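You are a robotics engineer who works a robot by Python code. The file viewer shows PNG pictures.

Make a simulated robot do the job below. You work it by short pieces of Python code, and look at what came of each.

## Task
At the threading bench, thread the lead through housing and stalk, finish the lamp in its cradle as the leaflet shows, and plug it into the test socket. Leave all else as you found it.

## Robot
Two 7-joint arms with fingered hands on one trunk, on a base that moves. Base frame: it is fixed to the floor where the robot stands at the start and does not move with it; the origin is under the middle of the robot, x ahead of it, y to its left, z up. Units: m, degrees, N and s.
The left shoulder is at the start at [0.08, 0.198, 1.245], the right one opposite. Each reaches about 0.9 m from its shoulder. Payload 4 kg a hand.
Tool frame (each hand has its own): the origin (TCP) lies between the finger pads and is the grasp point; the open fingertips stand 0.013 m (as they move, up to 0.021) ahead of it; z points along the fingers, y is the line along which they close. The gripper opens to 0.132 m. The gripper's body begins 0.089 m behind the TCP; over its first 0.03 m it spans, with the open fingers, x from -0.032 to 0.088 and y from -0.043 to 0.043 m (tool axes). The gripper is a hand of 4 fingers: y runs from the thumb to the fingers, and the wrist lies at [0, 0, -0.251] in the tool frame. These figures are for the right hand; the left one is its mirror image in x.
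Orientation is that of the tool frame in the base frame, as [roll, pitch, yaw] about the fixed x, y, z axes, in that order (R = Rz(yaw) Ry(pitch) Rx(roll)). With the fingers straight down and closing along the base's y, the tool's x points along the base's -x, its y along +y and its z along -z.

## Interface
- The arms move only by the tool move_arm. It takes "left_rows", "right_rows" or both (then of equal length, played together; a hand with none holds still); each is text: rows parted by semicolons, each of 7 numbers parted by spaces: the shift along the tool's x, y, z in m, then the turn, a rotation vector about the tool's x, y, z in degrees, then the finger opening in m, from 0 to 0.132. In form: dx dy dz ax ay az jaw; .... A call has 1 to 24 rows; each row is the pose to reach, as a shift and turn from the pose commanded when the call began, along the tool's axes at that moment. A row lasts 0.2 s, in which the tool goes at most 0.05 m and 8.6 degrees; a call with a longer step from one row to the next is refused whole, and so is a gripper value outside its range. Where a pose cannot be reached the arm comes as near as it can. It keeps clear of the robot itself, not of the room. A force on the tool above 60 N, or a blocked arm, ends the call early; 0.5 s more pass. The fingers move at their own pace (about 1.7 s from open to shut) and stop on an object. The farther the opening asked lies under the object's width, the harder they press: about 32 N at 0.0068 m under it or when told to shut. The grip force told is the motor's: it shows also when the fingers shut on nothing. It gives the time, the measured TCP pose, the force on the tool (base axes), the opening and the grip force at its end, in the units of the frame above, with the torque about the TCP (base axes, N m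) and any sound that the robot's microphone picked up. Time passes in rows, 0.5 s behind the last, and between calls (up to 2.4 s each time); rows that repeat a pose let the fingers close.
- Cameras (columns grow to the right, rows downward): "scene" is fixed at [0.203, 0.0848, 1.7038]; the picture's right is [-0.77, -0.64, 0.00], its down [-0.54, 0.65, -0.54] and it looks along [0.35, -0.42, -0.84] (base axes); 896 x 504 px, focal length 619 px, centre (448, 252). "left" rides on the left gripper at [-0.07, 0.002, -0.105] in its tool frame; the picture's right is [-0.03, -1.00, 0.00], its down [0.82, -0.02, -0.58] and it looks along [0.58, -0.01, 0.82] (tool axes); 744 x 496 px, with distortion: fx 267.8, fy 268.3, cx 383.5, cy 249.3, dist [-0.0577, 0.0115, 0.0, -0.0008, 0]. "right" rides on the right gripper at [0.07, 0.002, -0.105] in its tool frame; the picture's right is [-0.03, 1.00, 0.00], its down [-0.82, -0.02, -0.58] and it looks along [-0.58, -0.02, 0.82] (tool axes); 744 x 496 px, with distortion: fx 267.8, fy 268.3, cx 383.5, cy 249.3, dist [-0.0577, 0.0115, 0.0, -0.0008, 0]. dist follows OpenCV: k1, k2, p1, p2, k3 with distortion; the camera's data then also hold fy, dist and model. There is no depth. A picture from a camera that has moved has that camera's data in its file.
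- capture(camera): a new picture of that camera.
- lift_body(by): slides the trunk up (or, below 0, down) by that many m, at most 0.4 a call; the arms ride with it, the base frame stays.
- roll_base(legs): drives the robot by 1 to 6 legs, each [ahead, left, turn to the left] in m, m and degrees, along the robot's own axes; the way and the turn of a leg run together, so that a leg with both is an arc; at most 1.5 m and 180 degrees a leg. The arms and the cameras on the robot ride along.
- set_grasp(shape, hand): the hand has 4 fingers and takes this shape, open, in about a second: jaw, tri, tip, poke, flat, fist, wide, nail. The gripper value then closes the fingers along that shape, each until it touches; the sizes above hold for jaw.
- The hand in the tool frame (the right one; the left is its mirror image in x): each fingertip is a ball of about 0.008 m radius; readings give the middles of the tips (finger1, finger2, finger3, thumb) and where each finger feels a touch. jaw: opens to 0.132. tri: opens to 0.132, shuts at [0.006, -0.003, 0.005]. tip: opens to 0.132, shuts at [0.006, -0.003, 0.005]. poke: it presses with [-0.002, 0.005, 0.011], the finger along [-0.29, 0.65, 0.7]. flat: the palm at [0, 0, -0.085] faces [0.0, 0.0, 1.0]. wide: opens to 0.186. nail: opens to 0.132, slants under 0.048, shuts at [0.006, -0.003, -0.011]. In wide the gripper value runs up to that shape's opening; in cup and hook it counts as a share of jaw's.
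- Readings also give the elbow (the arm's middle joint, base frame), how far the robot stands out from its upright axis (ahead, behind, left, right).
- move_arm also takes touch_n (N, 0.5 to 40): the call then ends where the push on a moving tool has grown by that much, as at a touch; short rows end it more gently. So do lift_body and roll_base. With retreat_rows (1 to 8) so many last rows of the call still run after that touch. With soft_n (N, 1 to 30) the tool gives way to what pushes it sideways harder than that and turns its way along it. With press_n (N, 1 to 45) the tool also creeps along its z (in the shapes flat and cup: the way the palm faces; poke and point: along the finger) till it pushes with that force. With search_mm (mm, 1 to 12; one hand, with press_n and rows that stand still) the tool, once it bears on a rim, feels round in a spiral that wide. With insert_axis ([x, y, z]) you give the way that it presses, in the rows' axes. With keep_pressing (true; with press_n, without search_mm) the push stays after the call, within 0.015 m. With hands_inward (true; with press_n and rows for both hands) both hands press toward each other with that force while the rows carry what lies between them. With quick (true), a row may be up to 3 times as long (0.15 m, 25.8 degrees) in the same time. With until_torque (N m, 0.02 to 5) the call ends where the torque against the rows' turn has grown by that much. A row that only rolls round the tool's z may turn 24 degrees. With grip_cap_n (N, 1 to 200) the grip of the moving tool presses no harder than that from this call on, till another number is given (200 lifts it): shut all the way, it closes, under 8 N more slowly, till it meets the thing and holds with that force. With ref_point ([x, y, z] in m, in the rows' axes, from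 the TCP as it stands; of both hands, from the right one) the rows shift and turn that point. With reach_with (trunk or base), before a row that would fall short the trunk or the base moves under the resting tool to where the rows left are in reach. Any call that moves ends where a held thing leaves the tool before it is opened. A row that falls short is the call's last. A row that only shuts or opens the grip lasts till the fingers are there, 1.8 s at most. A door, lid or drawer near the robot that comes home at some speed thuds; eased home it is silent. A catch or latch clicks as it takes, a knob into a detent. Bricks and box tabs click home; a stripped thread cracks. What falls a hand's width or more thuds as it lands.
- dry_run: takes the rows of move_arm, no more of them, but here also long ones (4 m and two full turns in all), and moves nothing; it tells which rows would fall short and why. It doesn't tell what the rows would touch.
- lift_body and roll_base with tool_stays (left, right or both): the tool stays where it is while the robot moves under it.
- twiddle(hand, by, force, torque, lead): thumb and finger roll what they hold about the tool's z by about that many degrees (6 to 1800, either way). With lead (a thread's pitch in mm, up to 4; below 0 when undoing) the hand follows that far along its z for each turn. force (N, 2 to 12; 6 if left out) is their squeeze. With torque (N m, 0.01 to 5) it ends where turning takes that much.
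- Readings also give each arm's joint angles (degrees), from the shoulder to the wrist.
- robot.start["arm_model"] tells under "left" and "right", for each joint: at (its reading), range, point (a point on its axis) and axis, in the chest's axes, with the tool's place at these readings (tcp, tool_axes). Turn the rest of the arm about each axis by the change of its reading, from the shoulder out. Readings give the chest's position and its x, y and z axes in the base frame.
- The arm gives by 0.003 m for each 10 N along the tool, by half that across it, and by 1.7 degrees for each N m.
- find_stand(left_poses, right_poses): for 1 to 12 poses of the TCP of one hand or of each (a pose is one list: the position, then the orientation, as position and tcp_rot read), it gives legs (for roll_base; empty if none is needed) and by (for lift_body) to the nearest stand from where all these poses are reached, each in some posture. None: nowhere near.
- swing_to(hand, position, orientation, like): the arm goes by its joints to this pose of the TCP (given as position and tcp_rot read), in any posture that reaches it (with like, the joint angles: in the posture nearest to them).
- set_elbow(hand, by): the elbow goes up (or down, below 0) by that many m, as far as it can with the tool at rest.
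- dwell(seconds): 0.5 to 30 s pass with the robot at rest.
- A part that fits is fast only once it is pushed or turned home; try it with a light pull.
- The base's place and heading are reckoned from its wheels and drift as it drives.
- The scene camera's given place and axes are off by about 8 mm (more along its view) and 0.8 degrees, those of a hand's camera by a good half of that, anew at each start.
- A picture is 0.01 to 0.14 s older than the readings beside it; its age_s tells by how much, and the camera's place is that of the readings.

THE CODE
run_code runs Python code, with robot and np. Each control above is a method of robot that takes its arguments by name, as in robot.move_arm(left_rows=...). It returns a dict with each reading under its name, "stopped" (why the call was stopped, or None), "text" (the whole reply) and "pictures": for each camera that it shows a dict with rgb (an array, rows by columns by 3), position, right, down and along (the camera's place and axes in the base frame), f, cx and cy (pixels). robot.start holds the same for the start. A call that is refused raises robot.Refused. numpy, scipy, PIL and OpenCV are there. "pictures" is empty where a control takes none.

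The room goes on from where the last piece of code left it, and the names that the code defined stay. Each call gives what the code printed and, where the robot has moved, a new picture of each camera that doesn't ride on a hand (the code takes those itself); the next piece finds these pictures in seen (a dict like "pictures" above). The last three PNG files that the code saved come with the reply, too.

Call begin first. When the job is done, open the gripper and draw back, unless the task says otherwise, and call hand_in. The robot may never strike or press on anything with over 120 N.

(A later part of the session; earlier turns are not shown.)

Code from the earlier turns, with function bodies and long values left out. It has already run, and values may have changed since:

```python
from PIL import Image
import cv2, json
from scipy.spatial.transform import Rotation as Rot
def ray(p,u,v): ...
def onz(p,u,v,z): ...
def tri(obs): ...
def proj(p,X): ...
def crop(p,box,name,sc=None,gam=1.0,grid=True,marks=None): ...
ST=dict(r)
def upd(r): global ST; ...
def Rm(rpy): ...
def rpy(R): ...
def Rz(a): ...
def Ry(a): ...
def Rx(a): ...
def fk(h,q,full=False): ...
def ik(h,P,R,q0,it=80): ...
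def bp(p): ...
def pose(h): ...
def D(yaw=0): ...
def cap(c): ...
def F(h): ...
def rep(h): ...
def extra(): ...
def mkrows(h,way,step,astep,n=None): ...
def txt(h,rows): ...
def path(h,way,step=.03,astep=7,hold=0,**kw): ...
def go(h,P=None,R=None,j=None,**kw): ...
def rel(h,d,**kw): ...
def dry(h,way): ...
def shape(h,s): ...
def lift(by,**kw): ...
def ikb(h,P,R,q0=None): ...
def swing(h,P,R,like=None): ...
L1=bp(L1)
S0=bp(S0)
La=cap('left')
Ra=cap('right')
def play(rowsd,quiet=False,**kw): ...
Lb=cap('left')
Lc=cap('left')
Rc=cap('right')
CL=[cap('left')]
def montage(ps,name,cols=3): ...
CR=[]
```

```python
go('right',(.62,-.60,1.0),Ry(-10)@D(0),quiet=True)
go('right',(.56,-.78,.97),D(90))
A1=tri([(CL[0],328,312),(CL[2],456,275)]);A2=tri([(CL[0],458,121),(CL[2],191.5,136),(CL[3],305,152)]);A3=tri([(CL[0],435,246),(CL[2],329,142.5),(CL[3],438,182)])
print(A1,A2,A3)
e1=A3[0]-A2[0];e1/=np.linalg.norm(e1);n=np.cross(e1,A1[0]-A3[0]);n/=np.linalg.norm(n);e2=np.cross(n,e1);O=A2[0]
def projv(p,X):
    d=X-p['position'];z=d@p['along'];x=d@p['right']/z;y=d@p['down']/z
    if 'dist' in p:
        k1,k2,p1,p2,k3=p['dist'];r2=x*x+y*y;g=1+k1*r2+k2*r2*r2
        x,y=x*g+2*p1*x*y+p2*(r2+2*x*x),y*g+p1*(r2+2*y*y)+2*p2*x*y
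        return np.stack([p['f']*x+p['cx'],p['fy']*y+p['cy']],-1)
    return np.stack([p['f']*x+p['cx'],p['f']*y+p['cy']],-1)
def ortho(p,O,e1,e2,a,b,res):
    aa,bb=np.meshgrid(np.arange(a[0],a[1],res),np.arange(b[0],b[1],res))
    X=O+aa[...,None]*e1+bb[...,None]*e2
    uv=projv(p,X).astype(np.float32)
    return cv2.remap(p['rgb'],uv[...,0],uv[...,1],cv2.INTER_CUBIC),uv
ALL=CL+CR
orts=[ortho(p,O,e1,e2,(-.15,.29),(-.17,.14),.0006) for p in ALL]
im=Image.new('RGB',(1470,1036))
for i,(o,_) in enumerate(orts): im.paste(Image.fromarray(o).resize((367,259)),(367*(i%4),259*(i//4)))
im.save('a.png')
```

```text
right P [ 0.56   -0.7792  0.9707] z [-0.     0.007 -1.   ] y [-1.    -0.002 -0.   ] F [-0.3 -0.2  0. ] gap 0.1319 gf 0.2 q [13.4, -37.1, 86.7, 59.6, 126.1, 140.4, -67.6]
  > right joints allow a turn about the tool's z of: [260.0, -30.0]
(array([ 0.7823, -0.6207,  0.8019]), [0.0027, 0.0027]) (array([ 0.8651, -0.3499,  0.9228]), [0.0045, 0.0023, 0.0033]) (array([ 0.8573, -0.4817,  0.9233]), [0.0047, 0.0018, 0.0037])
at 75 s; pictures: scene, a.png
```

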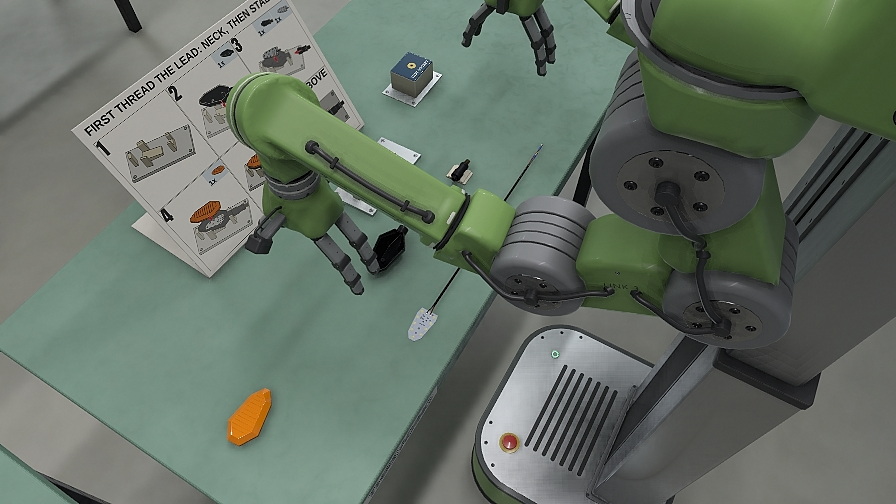

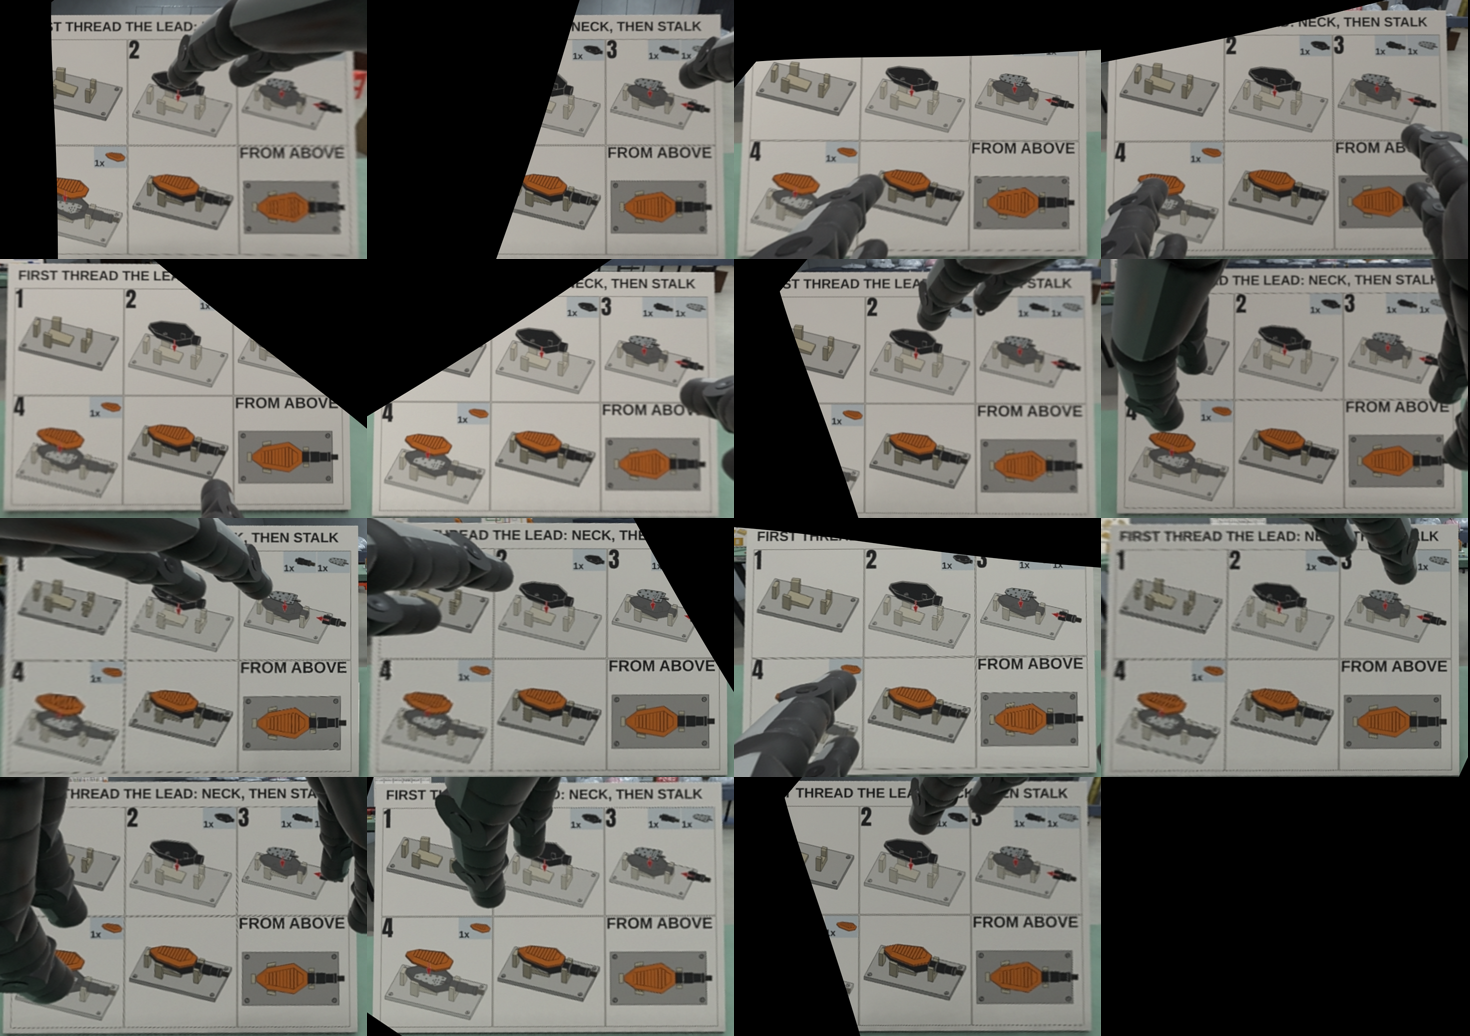

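```python
from scipy.optimize import least_squares
from scipy.ndimage import map_coordinates
G=[cv2.GaussianBlur(cv2.cvtColor(o,cv2.COLOR_RGB2GRAY),(0,0),1.2) for o,_ in orts]
obs=[];pid=0;pts0=[]
for ref in [11,13,3]:
    cs=cv2.goodFeaturesToTrack(G[ref],70,0.05,30,blockSize=11)[:,0].astype(int)
    for x,y in cs:
        h=22;s=28
        if x<h or y<h or x+h>=G[0].shape[1]-25 or y+h>=G[0].shape[0]: continue
        T=G[ref][y-h:y+h+1,x-h:x+h+1];oo=[]
        for i,g in enumerate(G):
            gp=cv2.copyMakeBorder(g,s,s,s,s,cv2.BORDER_CONSTANT)
            M=cv2.matchTemplate(gp[y-h:y+h+1+2*s,x-h:x+h+1+2*s],T,cv2.TM_CCOEFF_NORMED)
            _,mv,_,(a,b)=cv2.minMaxLoc(M)
            if mv<.9 or a in(0,2*s) or b in (0,2*s): continue
            da=.5*(M[b,a-1]-M[b,a+1])/(M[b,a-1]-2*mv+M[b,a+1]);db=.5*(M[b-1,a]-M[b+1,a])/(M[b-1,a]-2*mv+M[b+1,a])
            xx,yy=x+a-s+da,y+b-s+db
            uv=[map_coordinates(orts[i][1][...,k],[[yy],[xx]],order=1)[0] for k in range(2)]
            oo.append((i,pid,uv[0],uv[1]))
        if len(oo)>=5: obs+=oo;pts0.append((-.15+x*.0006,-.17+y*.0006));pid+=1
obs=np.array(obs);print(pid,len(obs),np.bincount(obs[:,0].astype(int)))
MOUNT0={}
for h,p in [('left',CL[0]),('right',CR[0])]:
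    P,R=p['tcp'];MOUNT0[h]=(R.T@(p['position']-P),R.T@np.stack([p['right'],p['down'],p['along']],1));print(MOUNT0[h])
def corr(p,c,e=np.zeros(6)):
    q=dict(p);P,R=p['tcp'];Rc=np.stack([p['right'],p['down'],p['along']],1)
    Re=Rot.from_rotvec(e[3:]).as_matrix()
    q['position']=P+e[:3]+Re@(p['position']-P+R@c[:3]);Rc=Re@Rc@Rot.from_rotvec(c[3:]).as_matrix()
    q['right'],q['down'],q['along']=Rc.T;return q
N=len(ALL)
def res(x,pr=True):
    cal={'left':x[:6],'right':x[6:12]};pl=x[12:15];E=x[15:15+6*N].reshape(N,6);ab=x[15+6*N:].reshape(-1,2)
    X=O+ab[:,:1]*e1+ab[:,1:]*e2+(pl[0]+ab@pl[1:])[:,None]*n;out=[]
    for i,p in enumerate(ALL):
        o=obs[obs[:,0]==i];out.append((projv(corr(p,cal[p['hand']],E[i]),X[o[:,1].astype(int)])-o[:,2:]).ravel()/.4)
    out=np.concatenate(out);out=out/np.sqrt(np.sqrt(1+out**2))
    return np.r_[out,(E/np.array([.0005]*3+[.002]*3)).ravel(),x[:12]/np.array(([.005]*3+[.01]*3)*2)]
x0=np.r_[np.zeros(15+6*N),np.array(pts0).ravel()]
sol=least_squares(res,x0,x_scale=.001,max_nfev=30)
x=sol.x;print(np.sqrt(np.mean(sol.fun**2)),x[:6],x[6:12],x[12:15]);print((x[15:15+6*N].reshape(N,6)*np.array([1000]*3+[57.3]*3)).round(2))
cov=np.linalg.pinv(sol.jac.T@sol.jac);print(np.sqrt(np.diag(cov))[:12])
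CAL={'left':x[:6].copy(),'right':x[6:12].copy()}
```

```text
141 1546 [102  73  90 115  99 103  93 101 118  96  99 132 103 126  96]
(array([-0.0699,  0.0023, -0.1039]), array([[-0.0258,  0.8167,  0.5765],
       [-0.9997, -0.02  , -0.0166],
       [-0.002 , -0.5768,  0.8169]]))
(array([ 0.0699,  0.0036, -0.1043]), array([[-0.025 , -0.8149, -0.579 ],
       [ 0.9997, -0.0215, -0.0129],
       [-0.002 , -0.5792,  0.8152]]))
0.25206568457512524 [-0.0003 -0.0045 -0.0053  0.0064  0.0038  0.0049] [-0.0008 -0.0025  0.0018  0.001  -0.0016  0.0074] [ 0.0021  0.0009 -0.0222]
[[ 0.27 -0.34  0.1  -0.05  0.01 -0.01]
 [ 0.57  0.21 -0.45  0.09  0.    0.07]
 [ 0.66  0.12  0.05  0.01 -0.06  0.1 ]
 [ 0.12 -0.66  0.08  0.21 -0.01 -0.18]
 [ 0.02  0.43  0.11 -0.02 -0.04  0.06]
 [-1.02 -0.16  0.59 -0.12  0.05  0.05]
 [ 0.18 -0.17 -0.26 -0.05 -0.08  0.09]
 [-0.6  -0.22  0.5   0.03 -0.03 -0.06]
 [ 0.63 -0.43  0.45 -0.   -0.08 -0.04]
 [ 1.04  0.13 -1.   -0.12  0.14 -0.14]
 [-0.96  0.44 -0.65  0.2   0.02 -0.09]
 [-0.04  0.01 -0.2  -0.05 -0.04  0.02]
 [-0.48 -0.09 -0.17 -0.01  0.05  0.04]
 [-0.22  0.85  0.63  0.04 -0.01  0.07]
 [-0.15 -0.12  0.24 -0.22  0.1  -0.1 ]]
[0.0004 0.0003 0.0009 0.001  0.0011 0.002  0.0004 0.0003 0.0009 0.0009 0.0012 0.002 ]
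at 75 s; pictures: none, as the robot has not moved
```

```python
def cap(c):
    r=robot.capture(camera=c);p=bp(r['pictures'][c])
    if 'left_position' in r:
        t=ST['text'];upd(r)
    if c!='scene':
        p['tcp']=pose(c);p['hand']=c;p=corr(p,CAL[c])
    return p
def tips(h):
    P,R=pose(h);return [P+R@np.array(t) for t in ST[h+'_fingertips']]
def circ(p,X,r,n=24):
    d=X-p['position'];d/=np.linalg.norm(d);a=np.cross(d,[.3,.5,.8]);a/=np.linalg.norm(a);b=np.cross(d,a)
    return [X+r*(a*np.cos(t)+b*np.sin(t)) for t in np.linspace(0,2*np.pi,n,endpoint=False)]
r=robot.capture(camera='left');print(r.keys())
ims=[]
for h in ['left','right']:
    p=cap(h);P,R=p['tcp'];print(R.T@(p['position']-P))
    ims.append(crop(p,(170,160,600,300),None,sc=3,gam=.6,marks=sum([circ(p,t,.008,10) for t in tips(h)],[])))
def stack(ims,name,horiz=False):
    if horiz:
        im=Image.new('RGB',(sum(i.width for i in ims),max(i.height for i in ims)));x=0
        for i in ims: im.paste(i,(x,0));x+=i.width
    else:
        im=Image.new('RGB',(max(i.width for i in ims),sum(i.height for i in ims)));y=0
        for i in ims: im.paste(i,(0,y));y+=i.height
    im.save(name)
stack(ims,'a.png')
La,Lb,Lc=[corr(p,CAL['left']) for p in (La,Lb,Lc)];Ra,Rc=[corr(p,CAL['right']) for p in (Ra,Rc)]
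print('far corner',tri([(La,250.5,107.5),(Lb,393,107.5),(Lc,405,311)]))
print('near corner',tri([(La,270,200.5),(Lb,388.5,203),(Lc,334,310.5)]))
print('boss',tri([(La,221,150),(Lb,338.3,150.5),(Lc,370,263.3)]))
print('nose',tri([(Lb,277.7,153.5),(Lc,370.3,228.5)]))
print('sh far',tri([(Lb,305,120.5),(Lc,397.5,254)]),'sh near',tri([(Lb,311,185),(Lc,343,253.5)]))
print('neck end',tri([(La,331.5,156),(Lb,458.5,158)]))
print('stalk front',tri([(La,556,186),(corr(dict(L1,tcp=(np.array([.5904,-.5819,.9895]),D(0))),CAL['left']),381.5,175.5)]))
```

```text
dict_keys(['stopped', 'text', 'taken', 'pictures'])
[-0.0694 -0.0033 -0.1095]
[ 0.0678 -0.0011 -0.1036]
far corner (array([ 0.6025, -0.4064,  0.8258]), [0.001, 0.0008, 0.0002])
near corner (array([ 0.5515, -0.4062,  0.8265]), [0.0006, 0.0007, 0.0002])
boss (array([ 0.5769, -0.3758,  0.8098]), [0.0007, 0.0008, 0.0001])
nose (array([ 0.5777, -0.3426,  0.818 ]), [0.0002, 0.0002])
sh far (array([ 0.5953, -0.3607,  0.8189]), [0.0003, 0.0003]) sh near (array([ 0.5603, -0.3599,  0.8206]), [0.0001, 0.0001])
neck end (array([ 0.5772, -0.4446,  0.8212]), [0.0009, 0.0009])
stalk front (array([ 0.5597, -0.586 ,  0.814 ]), [0.0002, 0.0002])
at 75 s; pictures: a.png
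```

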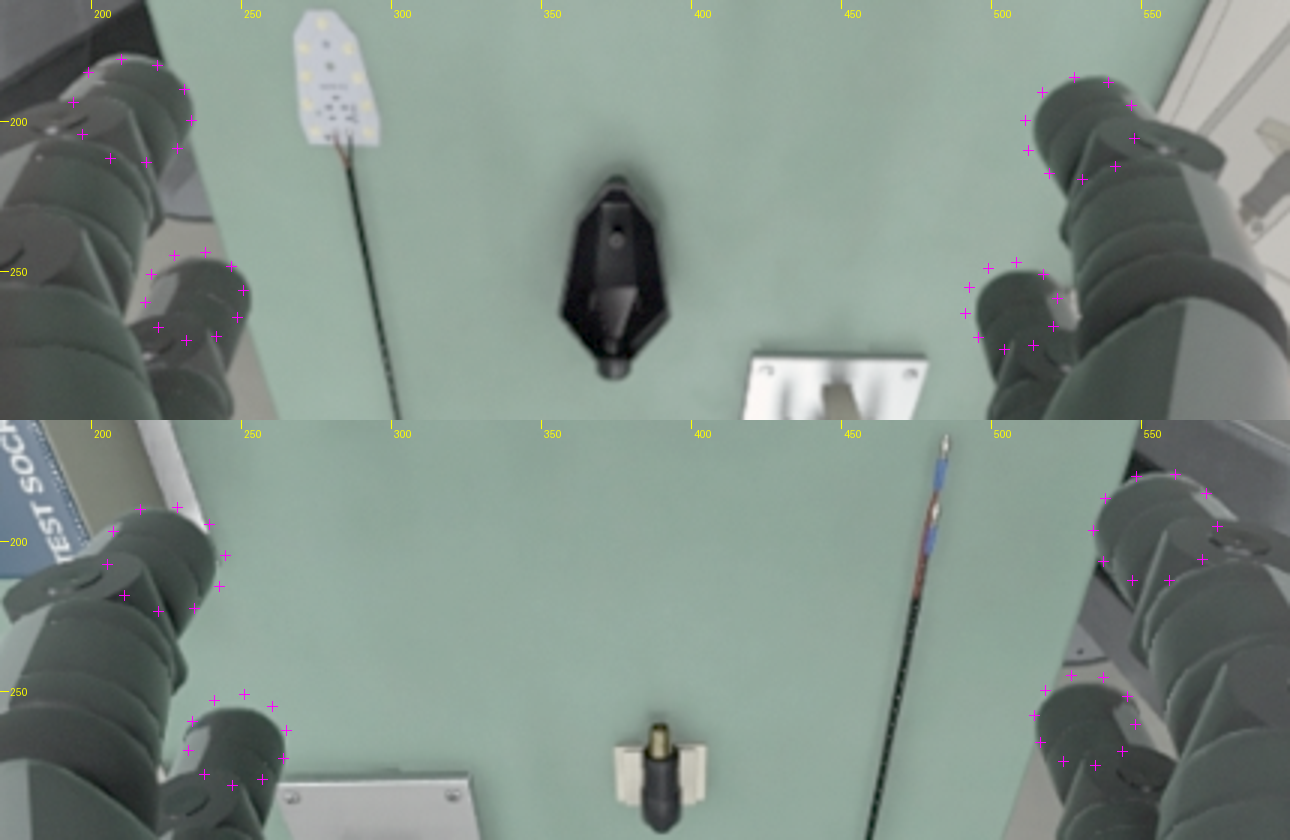

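```python
go('left',(.68,-.40,.93),D(90),quiet=True)
go('left',(.68,-.46,.875),D(90),quiet=True);Ld=cap('left')
go('left',(.68,-.575,.875),D(90),quiet=True);Le=cap('left')
go('left',(.66,-.52,.88),D(0),quiet=True);Lf=cap('left')
go('left',(.55,-.61,.86),D(0),quiet=True);Lg=cap('left')
go('left',(.56,-.52,.87),D(90),quiet=True);go('left',(.56,-.53,.85),D(90),quiet=True);Lh=cap('left')
go('left',(.52,-.38,.90),D(90),quiet=True)
go('left',(.47,-.33,.85),D(90),quiet=True);Li=cap('left')
stack([crop(Ld,(270,160,490,400),None,sc=3),crop(Le,(270,20,490,260),None,sc=3)],'a.png',True)
crop(Lf,(220,30,540,250),'b.png',sc=4)
stack([crop(Lg,(300,120,460,230),None,sc=5,gam=.55),crop(Lh,(310,240,430,350),None,sc=5,gam=.55)],'c.png',True)
```

```text
at 91 s; pictures: scene, a.png, b.png, c.png
```

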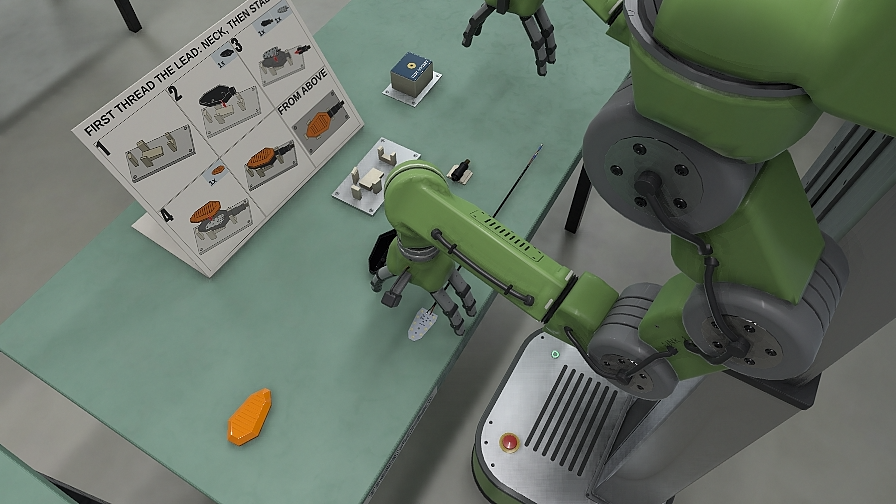

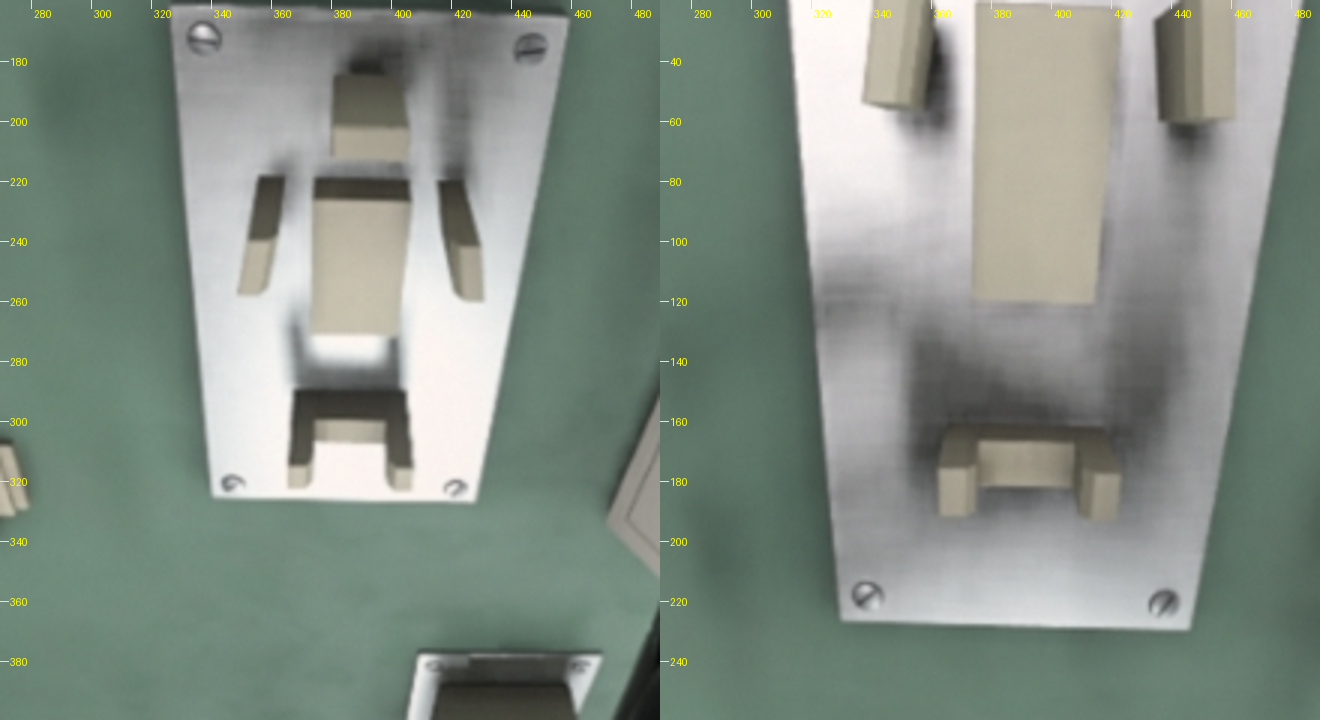

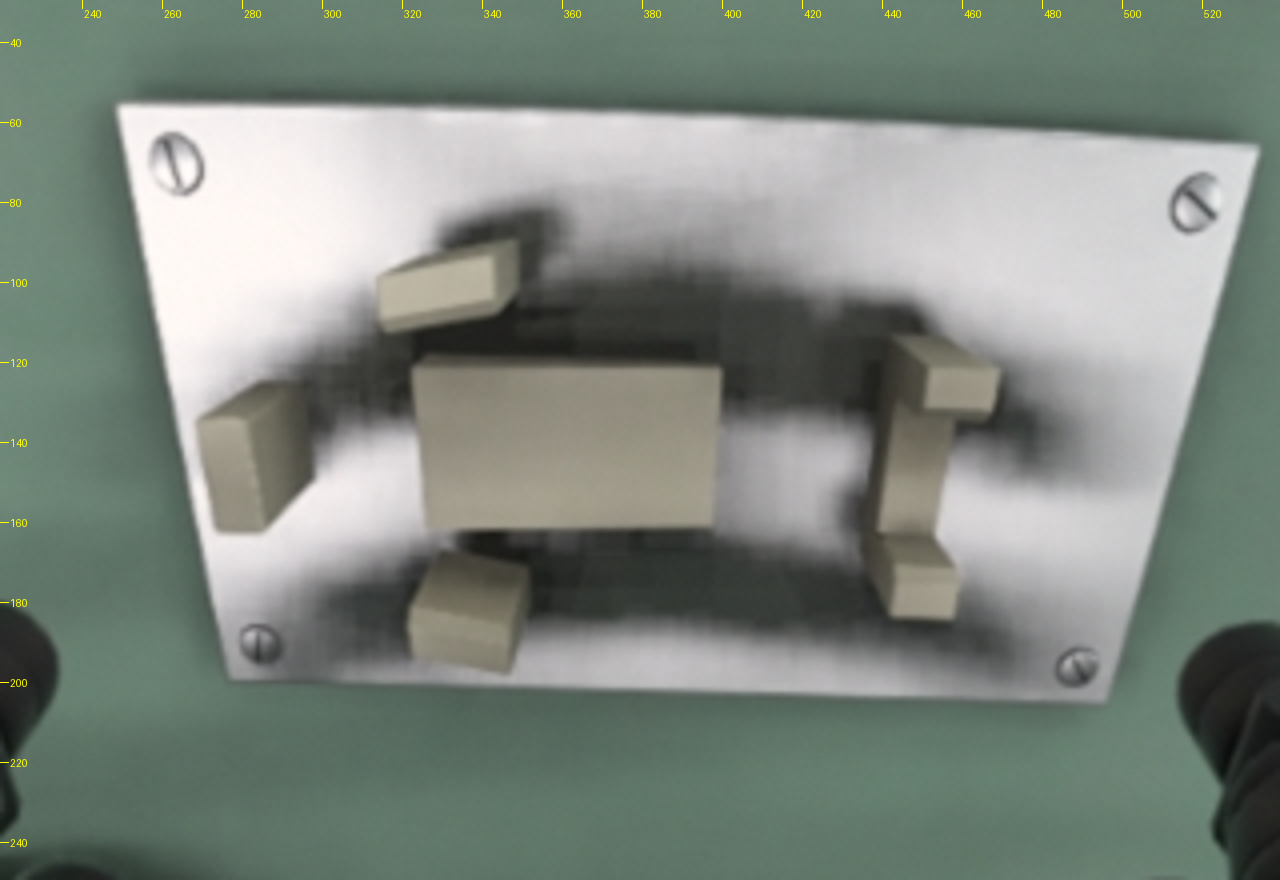

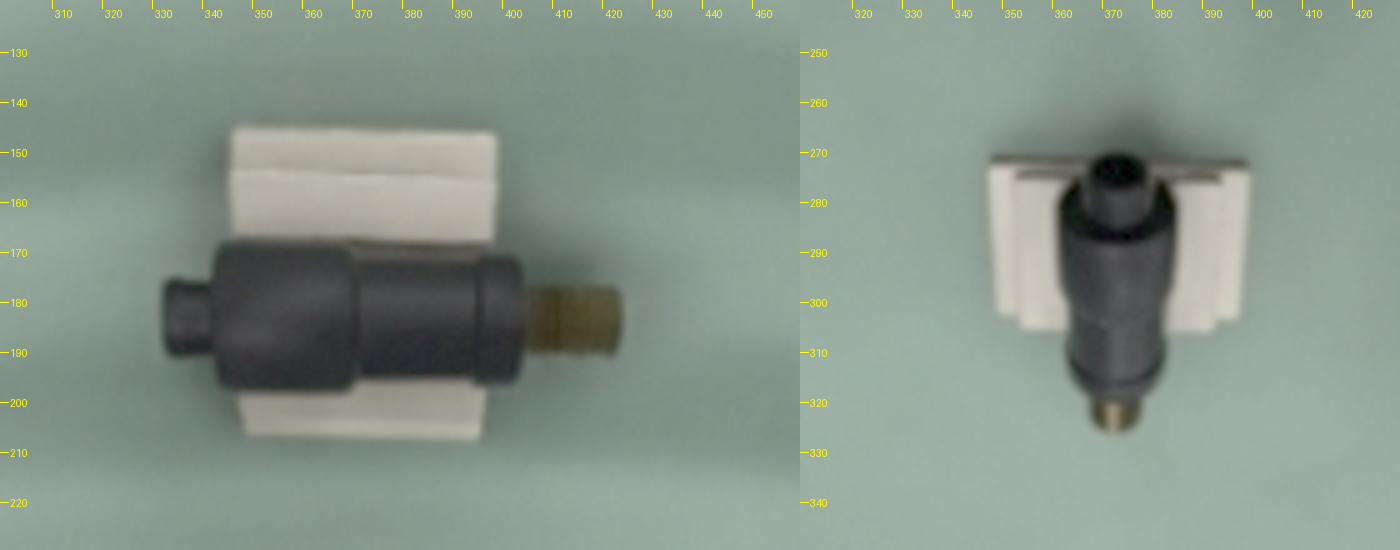

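```python
T={}
T['plate nearR']=tri([(Ld,340,325),(Le,329.5,226),(Lf,496,205)])
T['plate farR']=tri([(Ld,428,326.5),(Le,446,229),(Lf,534,65.5)])
T['screw nearL']=tri([(Ld,337.3,172.3),(Lf,284.5,190.3)])
T['screw farL']=tri([(Ld,446,175.5),(Lf,263.5,70.3)])
T['screw nearR']=tri([(Ld,347,320.5),(Le,338.5,218),(Lf,489,196)])
T['screw farR']=tri([(Ld,421,322),(Le,437.5,220.3),(Lf,518,80)])
T['pad L far']=tri([(Ld,406,226),(Le,423,21.5),(Lf,322.5,121)])
T['pad L near']=tri([(Ld,373.5,225.7),(Le,374.5,20.5),(Lf,326,161)])
T['pad R far']=tri([(Ld,402,271),(Le,414.5,120.5),(Lf,399.7,121)])
T['pad R near']=tri([(Ld,373,270.5),(Le,373.7,119.5),(Lf,397.5,161)])
T['fork near outer R']=tri([(Ld,365.3,322),(Le,362.3,191.5),(Lf,458,184)])
T['fork far outer R']=tri([(Ld,406.7,322.7),(Le,422.3,192.5),(Lf,469,121.5)])
T['fork near outer L']=tri([(Ld,365.3,314.3),(Le,362,175),(Lf,442,183.7)])
T['fork far outer L']=tri([(Ld,407,315),(Le,423,177),(Lf,451,121)])
T['fork seat L mid']=tri([(Ld,386,299.3),(Le,391.5,166)])
T['fork seat R mid']=tri([(Ld,386,306.5),(Le,391.5,181.5)])
T['nose post outer far']=tri([(Ld,405.7,202),(Lf,268.7,134.7)])
T['nose post outer near']=tri([(Ld,380,201.7),(Lf,273.5,162.3)])
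T['nose post inner near']=tri([(Ld,380.3,213),(Lf,285.5,162.5)])
T['far post outer R']=tri([(Ld,430.7,260),(Le,461.3,58.7),(Lf,343,92.5)])
T['far post outer L']=tri([(Ld,429,241.5),(Lf,313.7,98.3)])
T['near post outer R']=tri([(Ld,348.7,257.3),(Le,337.3,53.5),(Lf,347,197.5)])
T['near post outer L']=tri([(Ld,352.3,239.5),(Lf,322.3,193.7)])
T['stalk front']=tri([(Lg,332.3,183),(Lh,373.3,274.5),(La,556,186)])
T['stalk back']=tri([(Lg,423.7,183.7),(Rc,390.8,279.5)])
T['rest']=tri([(Lg,346,145),(Lh,399.5,272.5)])
for k,v in T.items(): print(k,v)
go('right',(.72,-.78,.97),D(90),quiet=True)
go('right',(.76,-.76,.90),D(90),quiet=True);Rd=cap('right')
go('right',(.74,-.81,.90),D(45),quiet=True);Re=cap('right')
go('right',(.56,-.78,.95),D(90),quiet=True)
go('right',(.47,-.75,.85),D(90),quiet=True);Rf=cap('right')
crop(Li,(290,60,460,260),'a.png',sc=5)
stack([crop(Rd,(280,80,500,300),None,sc=3),crop(Re,(280,100,500,320),None,sc=3)],'b.png',True)
crop(Rf,(340,170,460,330),'c.png',sc=6,gam=.8)
```

```text
plate nearR (array([ 0.6457, -0.6112,  0.8083]), [0.0013, 0.0009, 0.0016])
plate farR (array([ 0.7348, -0.6119,  0.808 ]), [0.0014, 0.0008, 0.0019])
screw nearL (array([ 0.654 , -0.4552,  0.8079]), [0.0013, 0.0013])
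screw farL (array([ 0.7281, -0.4555,  0.8071]), [0.0012, 0.0012])
screw nearR (array([ 0.6531, -0.604 ,  0.8085]), [0.0014, 0.0008, 0.0017])
screw farR (array([ 0.727 , -0.6042,  0.8086]), [0.0011, 0.0008, 0.0018])
pad L far (array([ 0.7025, -0.4889,  0.8192]), [0.0009, 0.0011, 0.0017])
pad L near (array([ 0.6791, -0.4891,  0.8198]), [0.0012, 0.0009, 0.0017])
pad R far (array([ 0.7028, -0.535 ,  0.8137]), [0.0012, 0.001, 0.0019])
pad R near (array([ 0.6787, -0.5349,  0.8141]), [0.0014, 0.0008, 0.002])
fork near outer R (array([ 0.6731, -0.5702,  0.8384]), [0.0014, 0.0008, 0.0019])
fork far outer R (array([ 0.7078, -0.57  ,  0.8386]), [0.0011, 0.001, 0.002])
fork near outer L (array([ 0.6731, -0.5603,  0.8388]), [0.0015, 0.001, 0.002])
fork far outer L (array([ 0.7074, -0.5606,  0.8383]), [0.001, 0.0009, 0.0017])
fork seat L mid (array([ 0.6908, -0.559 ,  0.822 ]), [0.0006, 0.0006])
fork seat R mid (array([ 0.6912, -0.5696,  0.8204]), [0.0005, 0.0005])
nose post outer far (array([ 0.6985, -0.4628,  0.8362]), [0.0015, 0.0015])
nose post outer near (array([ 0.6832, -0.4628,  0.8367]), [0.0013, 0.0013])
nose post inner near (array([ 0.6834, -0.47  ,  0.8375]), [0.0013, 0.0013])
far post outer R (array([ 0.7192, -0.5042,  0.8385]), [0.001, 0.0013, 0.0019])
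far post outer L (array([ 0.7163, -0.4901,  0.8372]), [0.0011, 0.0011])
near post outer R (array([ 0.6627, -0.5036,  0.8385]), [0.0012, 0.0009, 0.0017])
near post outer L (array([ 0.6653, -0.4895,  0.8384]), [0.0017, 0.0017])
stalk front (array([ 0.5597, -0.5858,  0.8141]), [0.0002, 0.0001, 0.0002])
stalk back (array([ 0.5593, -0.6414,  0.8119]), [0.0005, 0.0005])
rest (array([ 0.5795, -0.5937,  0.8018]), [0.0, 0.0])
STOPPED stopped in row 4 (right hand): the arm was blocked (arm near the robot's body); the commanded pose is now the measured one
at 98 s; pictures: scene, a.png, b.png, c.png
```

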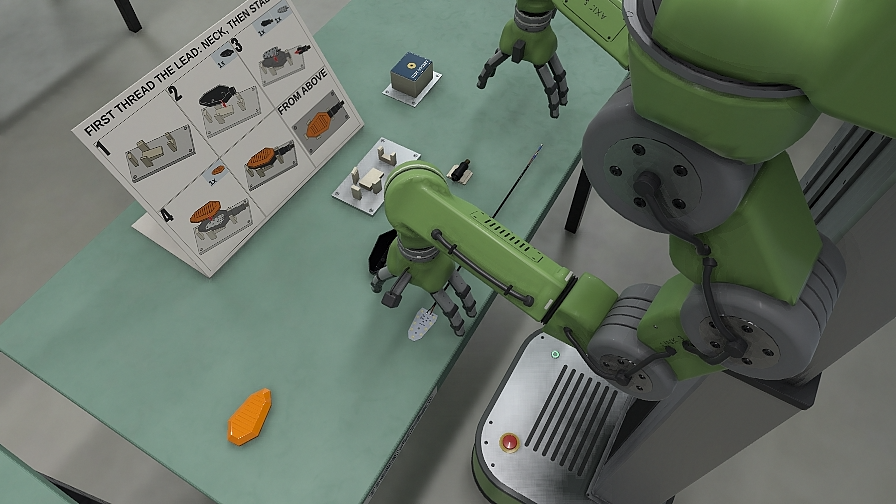

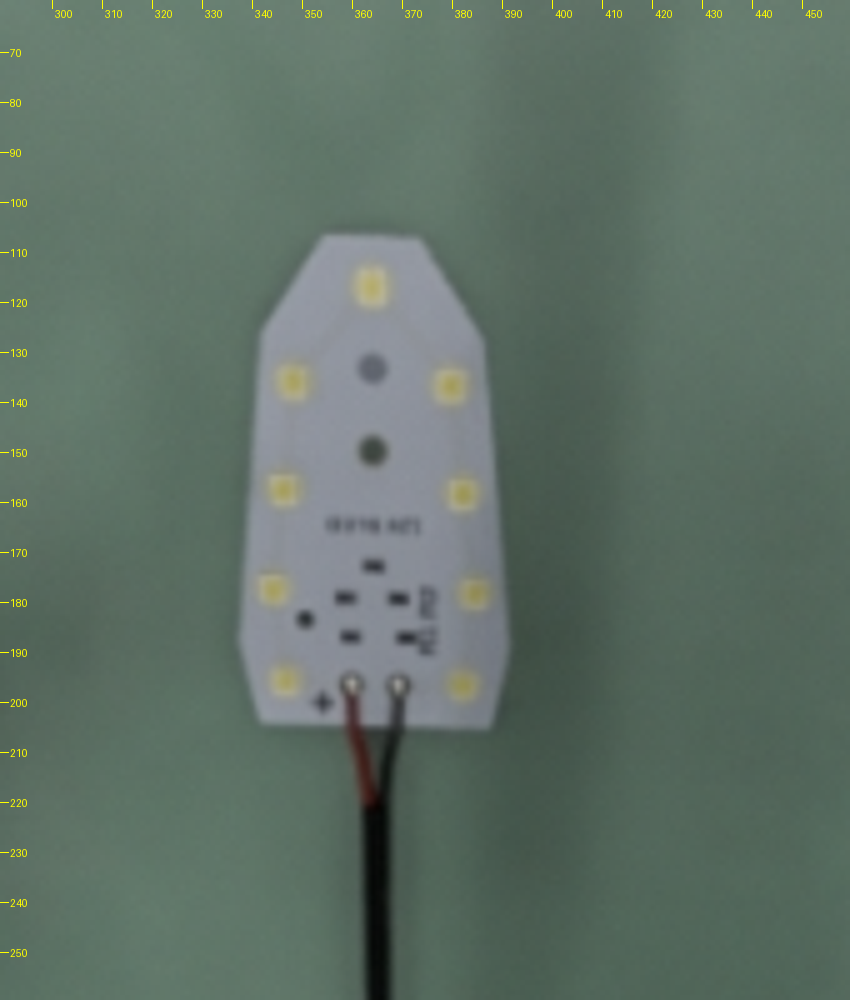

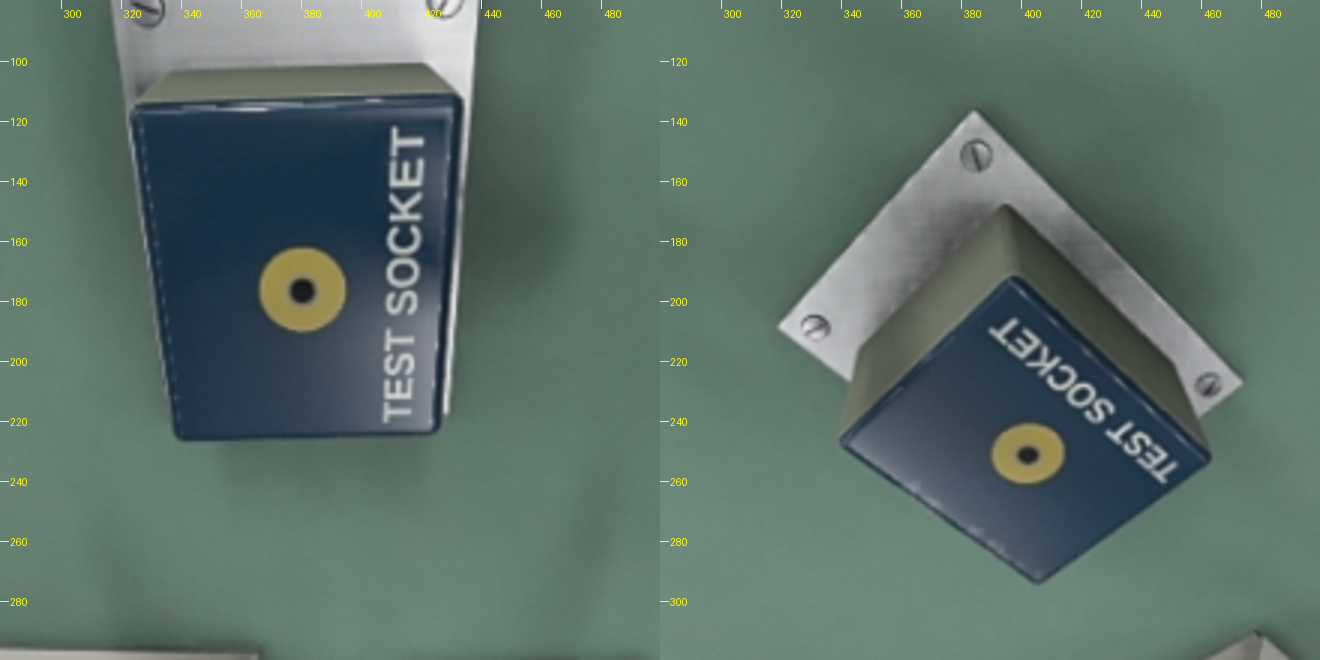

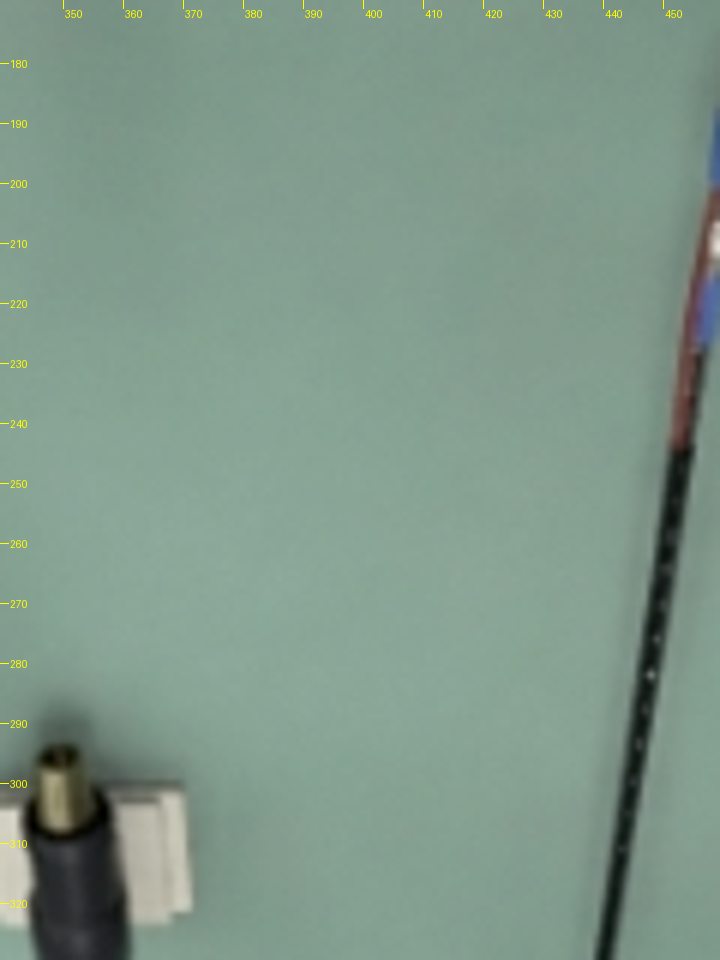

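```python
print(ST['text'])
rel('right',(.04,-.02,.03))
print(tri([(Rd,380.3,176.2),(Re,402.3,251)]))
for n_,uv in dict(tip=(364,106.5),hole=(364,149.5),rearL=(341.5,204.3),rearR=(387.7,205.3),wL=(337,188),wR=(391.7,189),sheath=(364.5,220.5),sl=(362.3,240),sr=(367.3,240)).items(): print(n_,onz(Li,*uv,.802))
for n_,uv in dict(tip=(561.5,106.5),b1=(576,106),s1=(597.5,106),b2=(606,104.3),s2=(642,104),w0=(585,102.3),w1=(585,109.3)).items(): print(n_,onz(Ra,*uv,.802))
print(onz(Rf,453,244,.802),onz(Rf,440,328,.802))
```

```text
clock: 98.0
left_position: [0.5202, -0.2439, 0.8515]
left_tcp_rot: [180.0, 0.1, -80.0]
left_wrist_force: [0.7, -1.1, 0.0]
left_torque: [-0.04, 0.05, 0.0]
left_finger_gap: 0.1321
left_finger_force: 0.1
left_shape: jaw
left_fingertips: [[-0.0179, 0.0737, 0.0048], [0.018, 0.0746, 0.005], [0.0179, -0.0735, 0.0054], [-0.0178, -0.0741, 0.0048]]
left_joint angles: [-6.0, -41.6, 48.8, 92.2, 137.0, 123.5, -36.9]
left_elbow: [0.2147, -0.2663, 1.0875]
right_position: [0.6453, -0.6643, 0.9057]
right_tcp_rot: [-179.8, -0.2, -80.0]
right_wrist_force: [0.9, -0.4, 0.9]
right_torque: [0.01, 0.01, 0.02]
right_finger_gap: 0.1319
right_finger_force: 0.1
right_shape: jaw
right_fingertips: [[0.0183, 0.0731, 0.0044], [-0.018, 0.0733, 0.0055], [-0.0173, -0.0745, 0.0053], [0.0177, -0.0741, 0.005]]
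right_joint angles: [12.2, -39.7, 67.1, 77.3, 131.7, 131.7, -60.4]
right_elbow: [0.337, -0.6516, 1.1129]
right joints allow a turn about the tool's z of: [250.0, 0.0]
trunk travel left (down, up): [-0.783, 0.057]
robot x, y, heading: [0.2262, -0.4705, 9.9]
stands out: [0.465, 0.275, 0.275, 0.358]
chest position: [0.2246, -0.4712, 1.3764]
chest axes: [[0.9847, 0.1743, -0.0016], [-0.1743, 0.9847, 0.0003], [0.0016, 0.0, 1.0]]
stops so far: 1
stopped in row 4 (right hand): the arm was blocked (arm near the robot's body); the commanded pose is now the measured one
right P [ 0.5591 -0.7859  0.9342] z [-0.    -0.002 -1.   ] y [-1. -0.  0.] F [0.1 0.1 0.2] gap 0.1319 gf 0.1 q [14.1, -31.3, 71.4, 67.7, 127.7, 137.5, -66.3]
  > right joints allow a turn about the tool's z of: [260.0, -110.0]
  > stops so far: 1
(array([ 0.7638, -0.7714,  0.8477]), [0.0003, 0.0003])
tip [ 0.4631 -0.2788  0.802 ]
hole [ 0.4627 -0.3013  0.802 ]
rearL [ 0.4476 -0.3362  0.802 ]
rearR [ 0.4775 -0.3363  0.802 ]
wL [ 0.4455 -0.3251  0.802 ]
wR [ 0.4796 -0.3251  0.802 ]
sheath [ 0.4623 -0.3478  0.802 ]
sl [ 0.4604 -0.3635  0.802 ]
sr [ 0.464  -0.3634  0.802 ]
tip [ 0.459  -0.7581  0.802 ]
b1 [ 0.4588 -0.75    0.802 ]
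s1 [ 0.4588 -0.7377  0.802 ]
b2 [ 0.458  -0.7332  0.802 ]
s2 [ 0.4578 -0.7124  0.802 ]
w0 [ 0.457  -0.7456  0.802 ]
w1 [ 0.4605 -0.7442  0.802 ]
[ 0.4598 -0.6935  0.802 ] [ 0.4608 -0.5727  0.802 ]
at 99 s; pictures: scene
```

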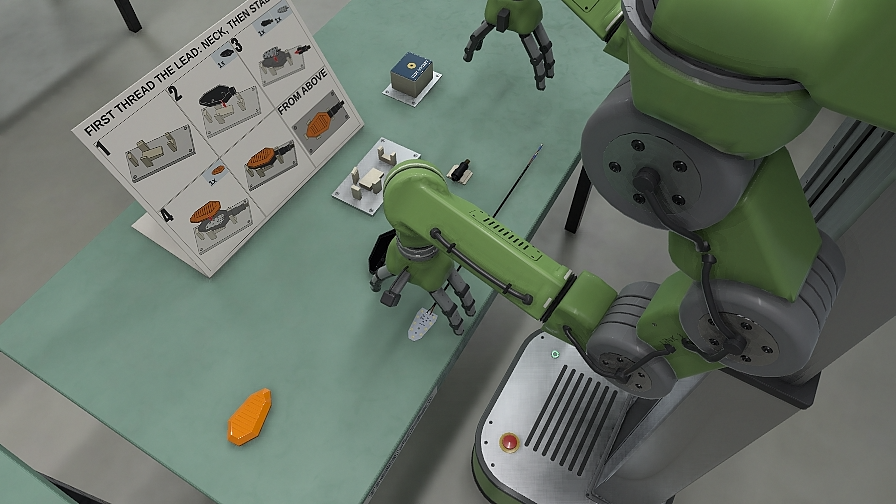

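```python
go('right',(.62,-.88,.95),D(90),quiet=True)
go('left',(.50,-.40,.90),D(90),quiet=True)
go('left',(.47,-.66,.88),D(90))
ims=[]
for s_,j in [('jaw',0.0),('tri',0.0),('tip',0.0),('nail',0.014)]:
    shape('left',s_);go('left',j=j,quiet=True);print(s_,ST['left_fingertips'],ST['left_finger_gap'],ST['left_finger_force'])
    ims.append(crop(cap('left'),(200,120,560,420),None,sc=2,gam=.7))
stack(ims[:2],'a.png',True);stack(ims[2:],'b.png',True)
```

```text
left P [ 0.4684 -0.661   0.8799] z [-0.     0.003 -1.   ] y [-1. -0.  0.] F [ 0.1 -0.6 -0.3] gap 0.1321 gf 0.1 q [-55.0, 0.0, 37.0, 66.4, 132.9, 130.1, 7.8]
  > left joints allow a turn about the tool's z of: [190.0, -170.0]
  > stops so far: 1
jaw [[-0.0177, 0.005, 0.0063], [0.0188, 0.0054, 0.0058], [0.0182, -0.0051, 0.0054], [-0.0177, -0.0055, 0.0049]] 0.0 31.5
tri [[-0.0175, 0.0054, 0.0047], [0.0181, 0.0052, 0.0043], [0.0183, -0.0056, 0.0048], [-0.0182, -0.0039, 0.0054]] 0.0003 31.9
tip [[-0.0184, 0.0046, 0.0037], [0.0178, 0.0033, 0.0055], [0.0185, -0.0047, 0.0037], [-0.0173, -0.0038, 0.0038]] 0.0001 32.0
nail [[-0.0181, 0.0151, -0.0109], [0.0177, 0.0155, -0.0112], [0.0179, -0.0137, -0.0115], [-0.0178, -0.0158, -0.011]] 0.0132 0.1
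at 126 s; pictures: scene, a.png, b.png
```

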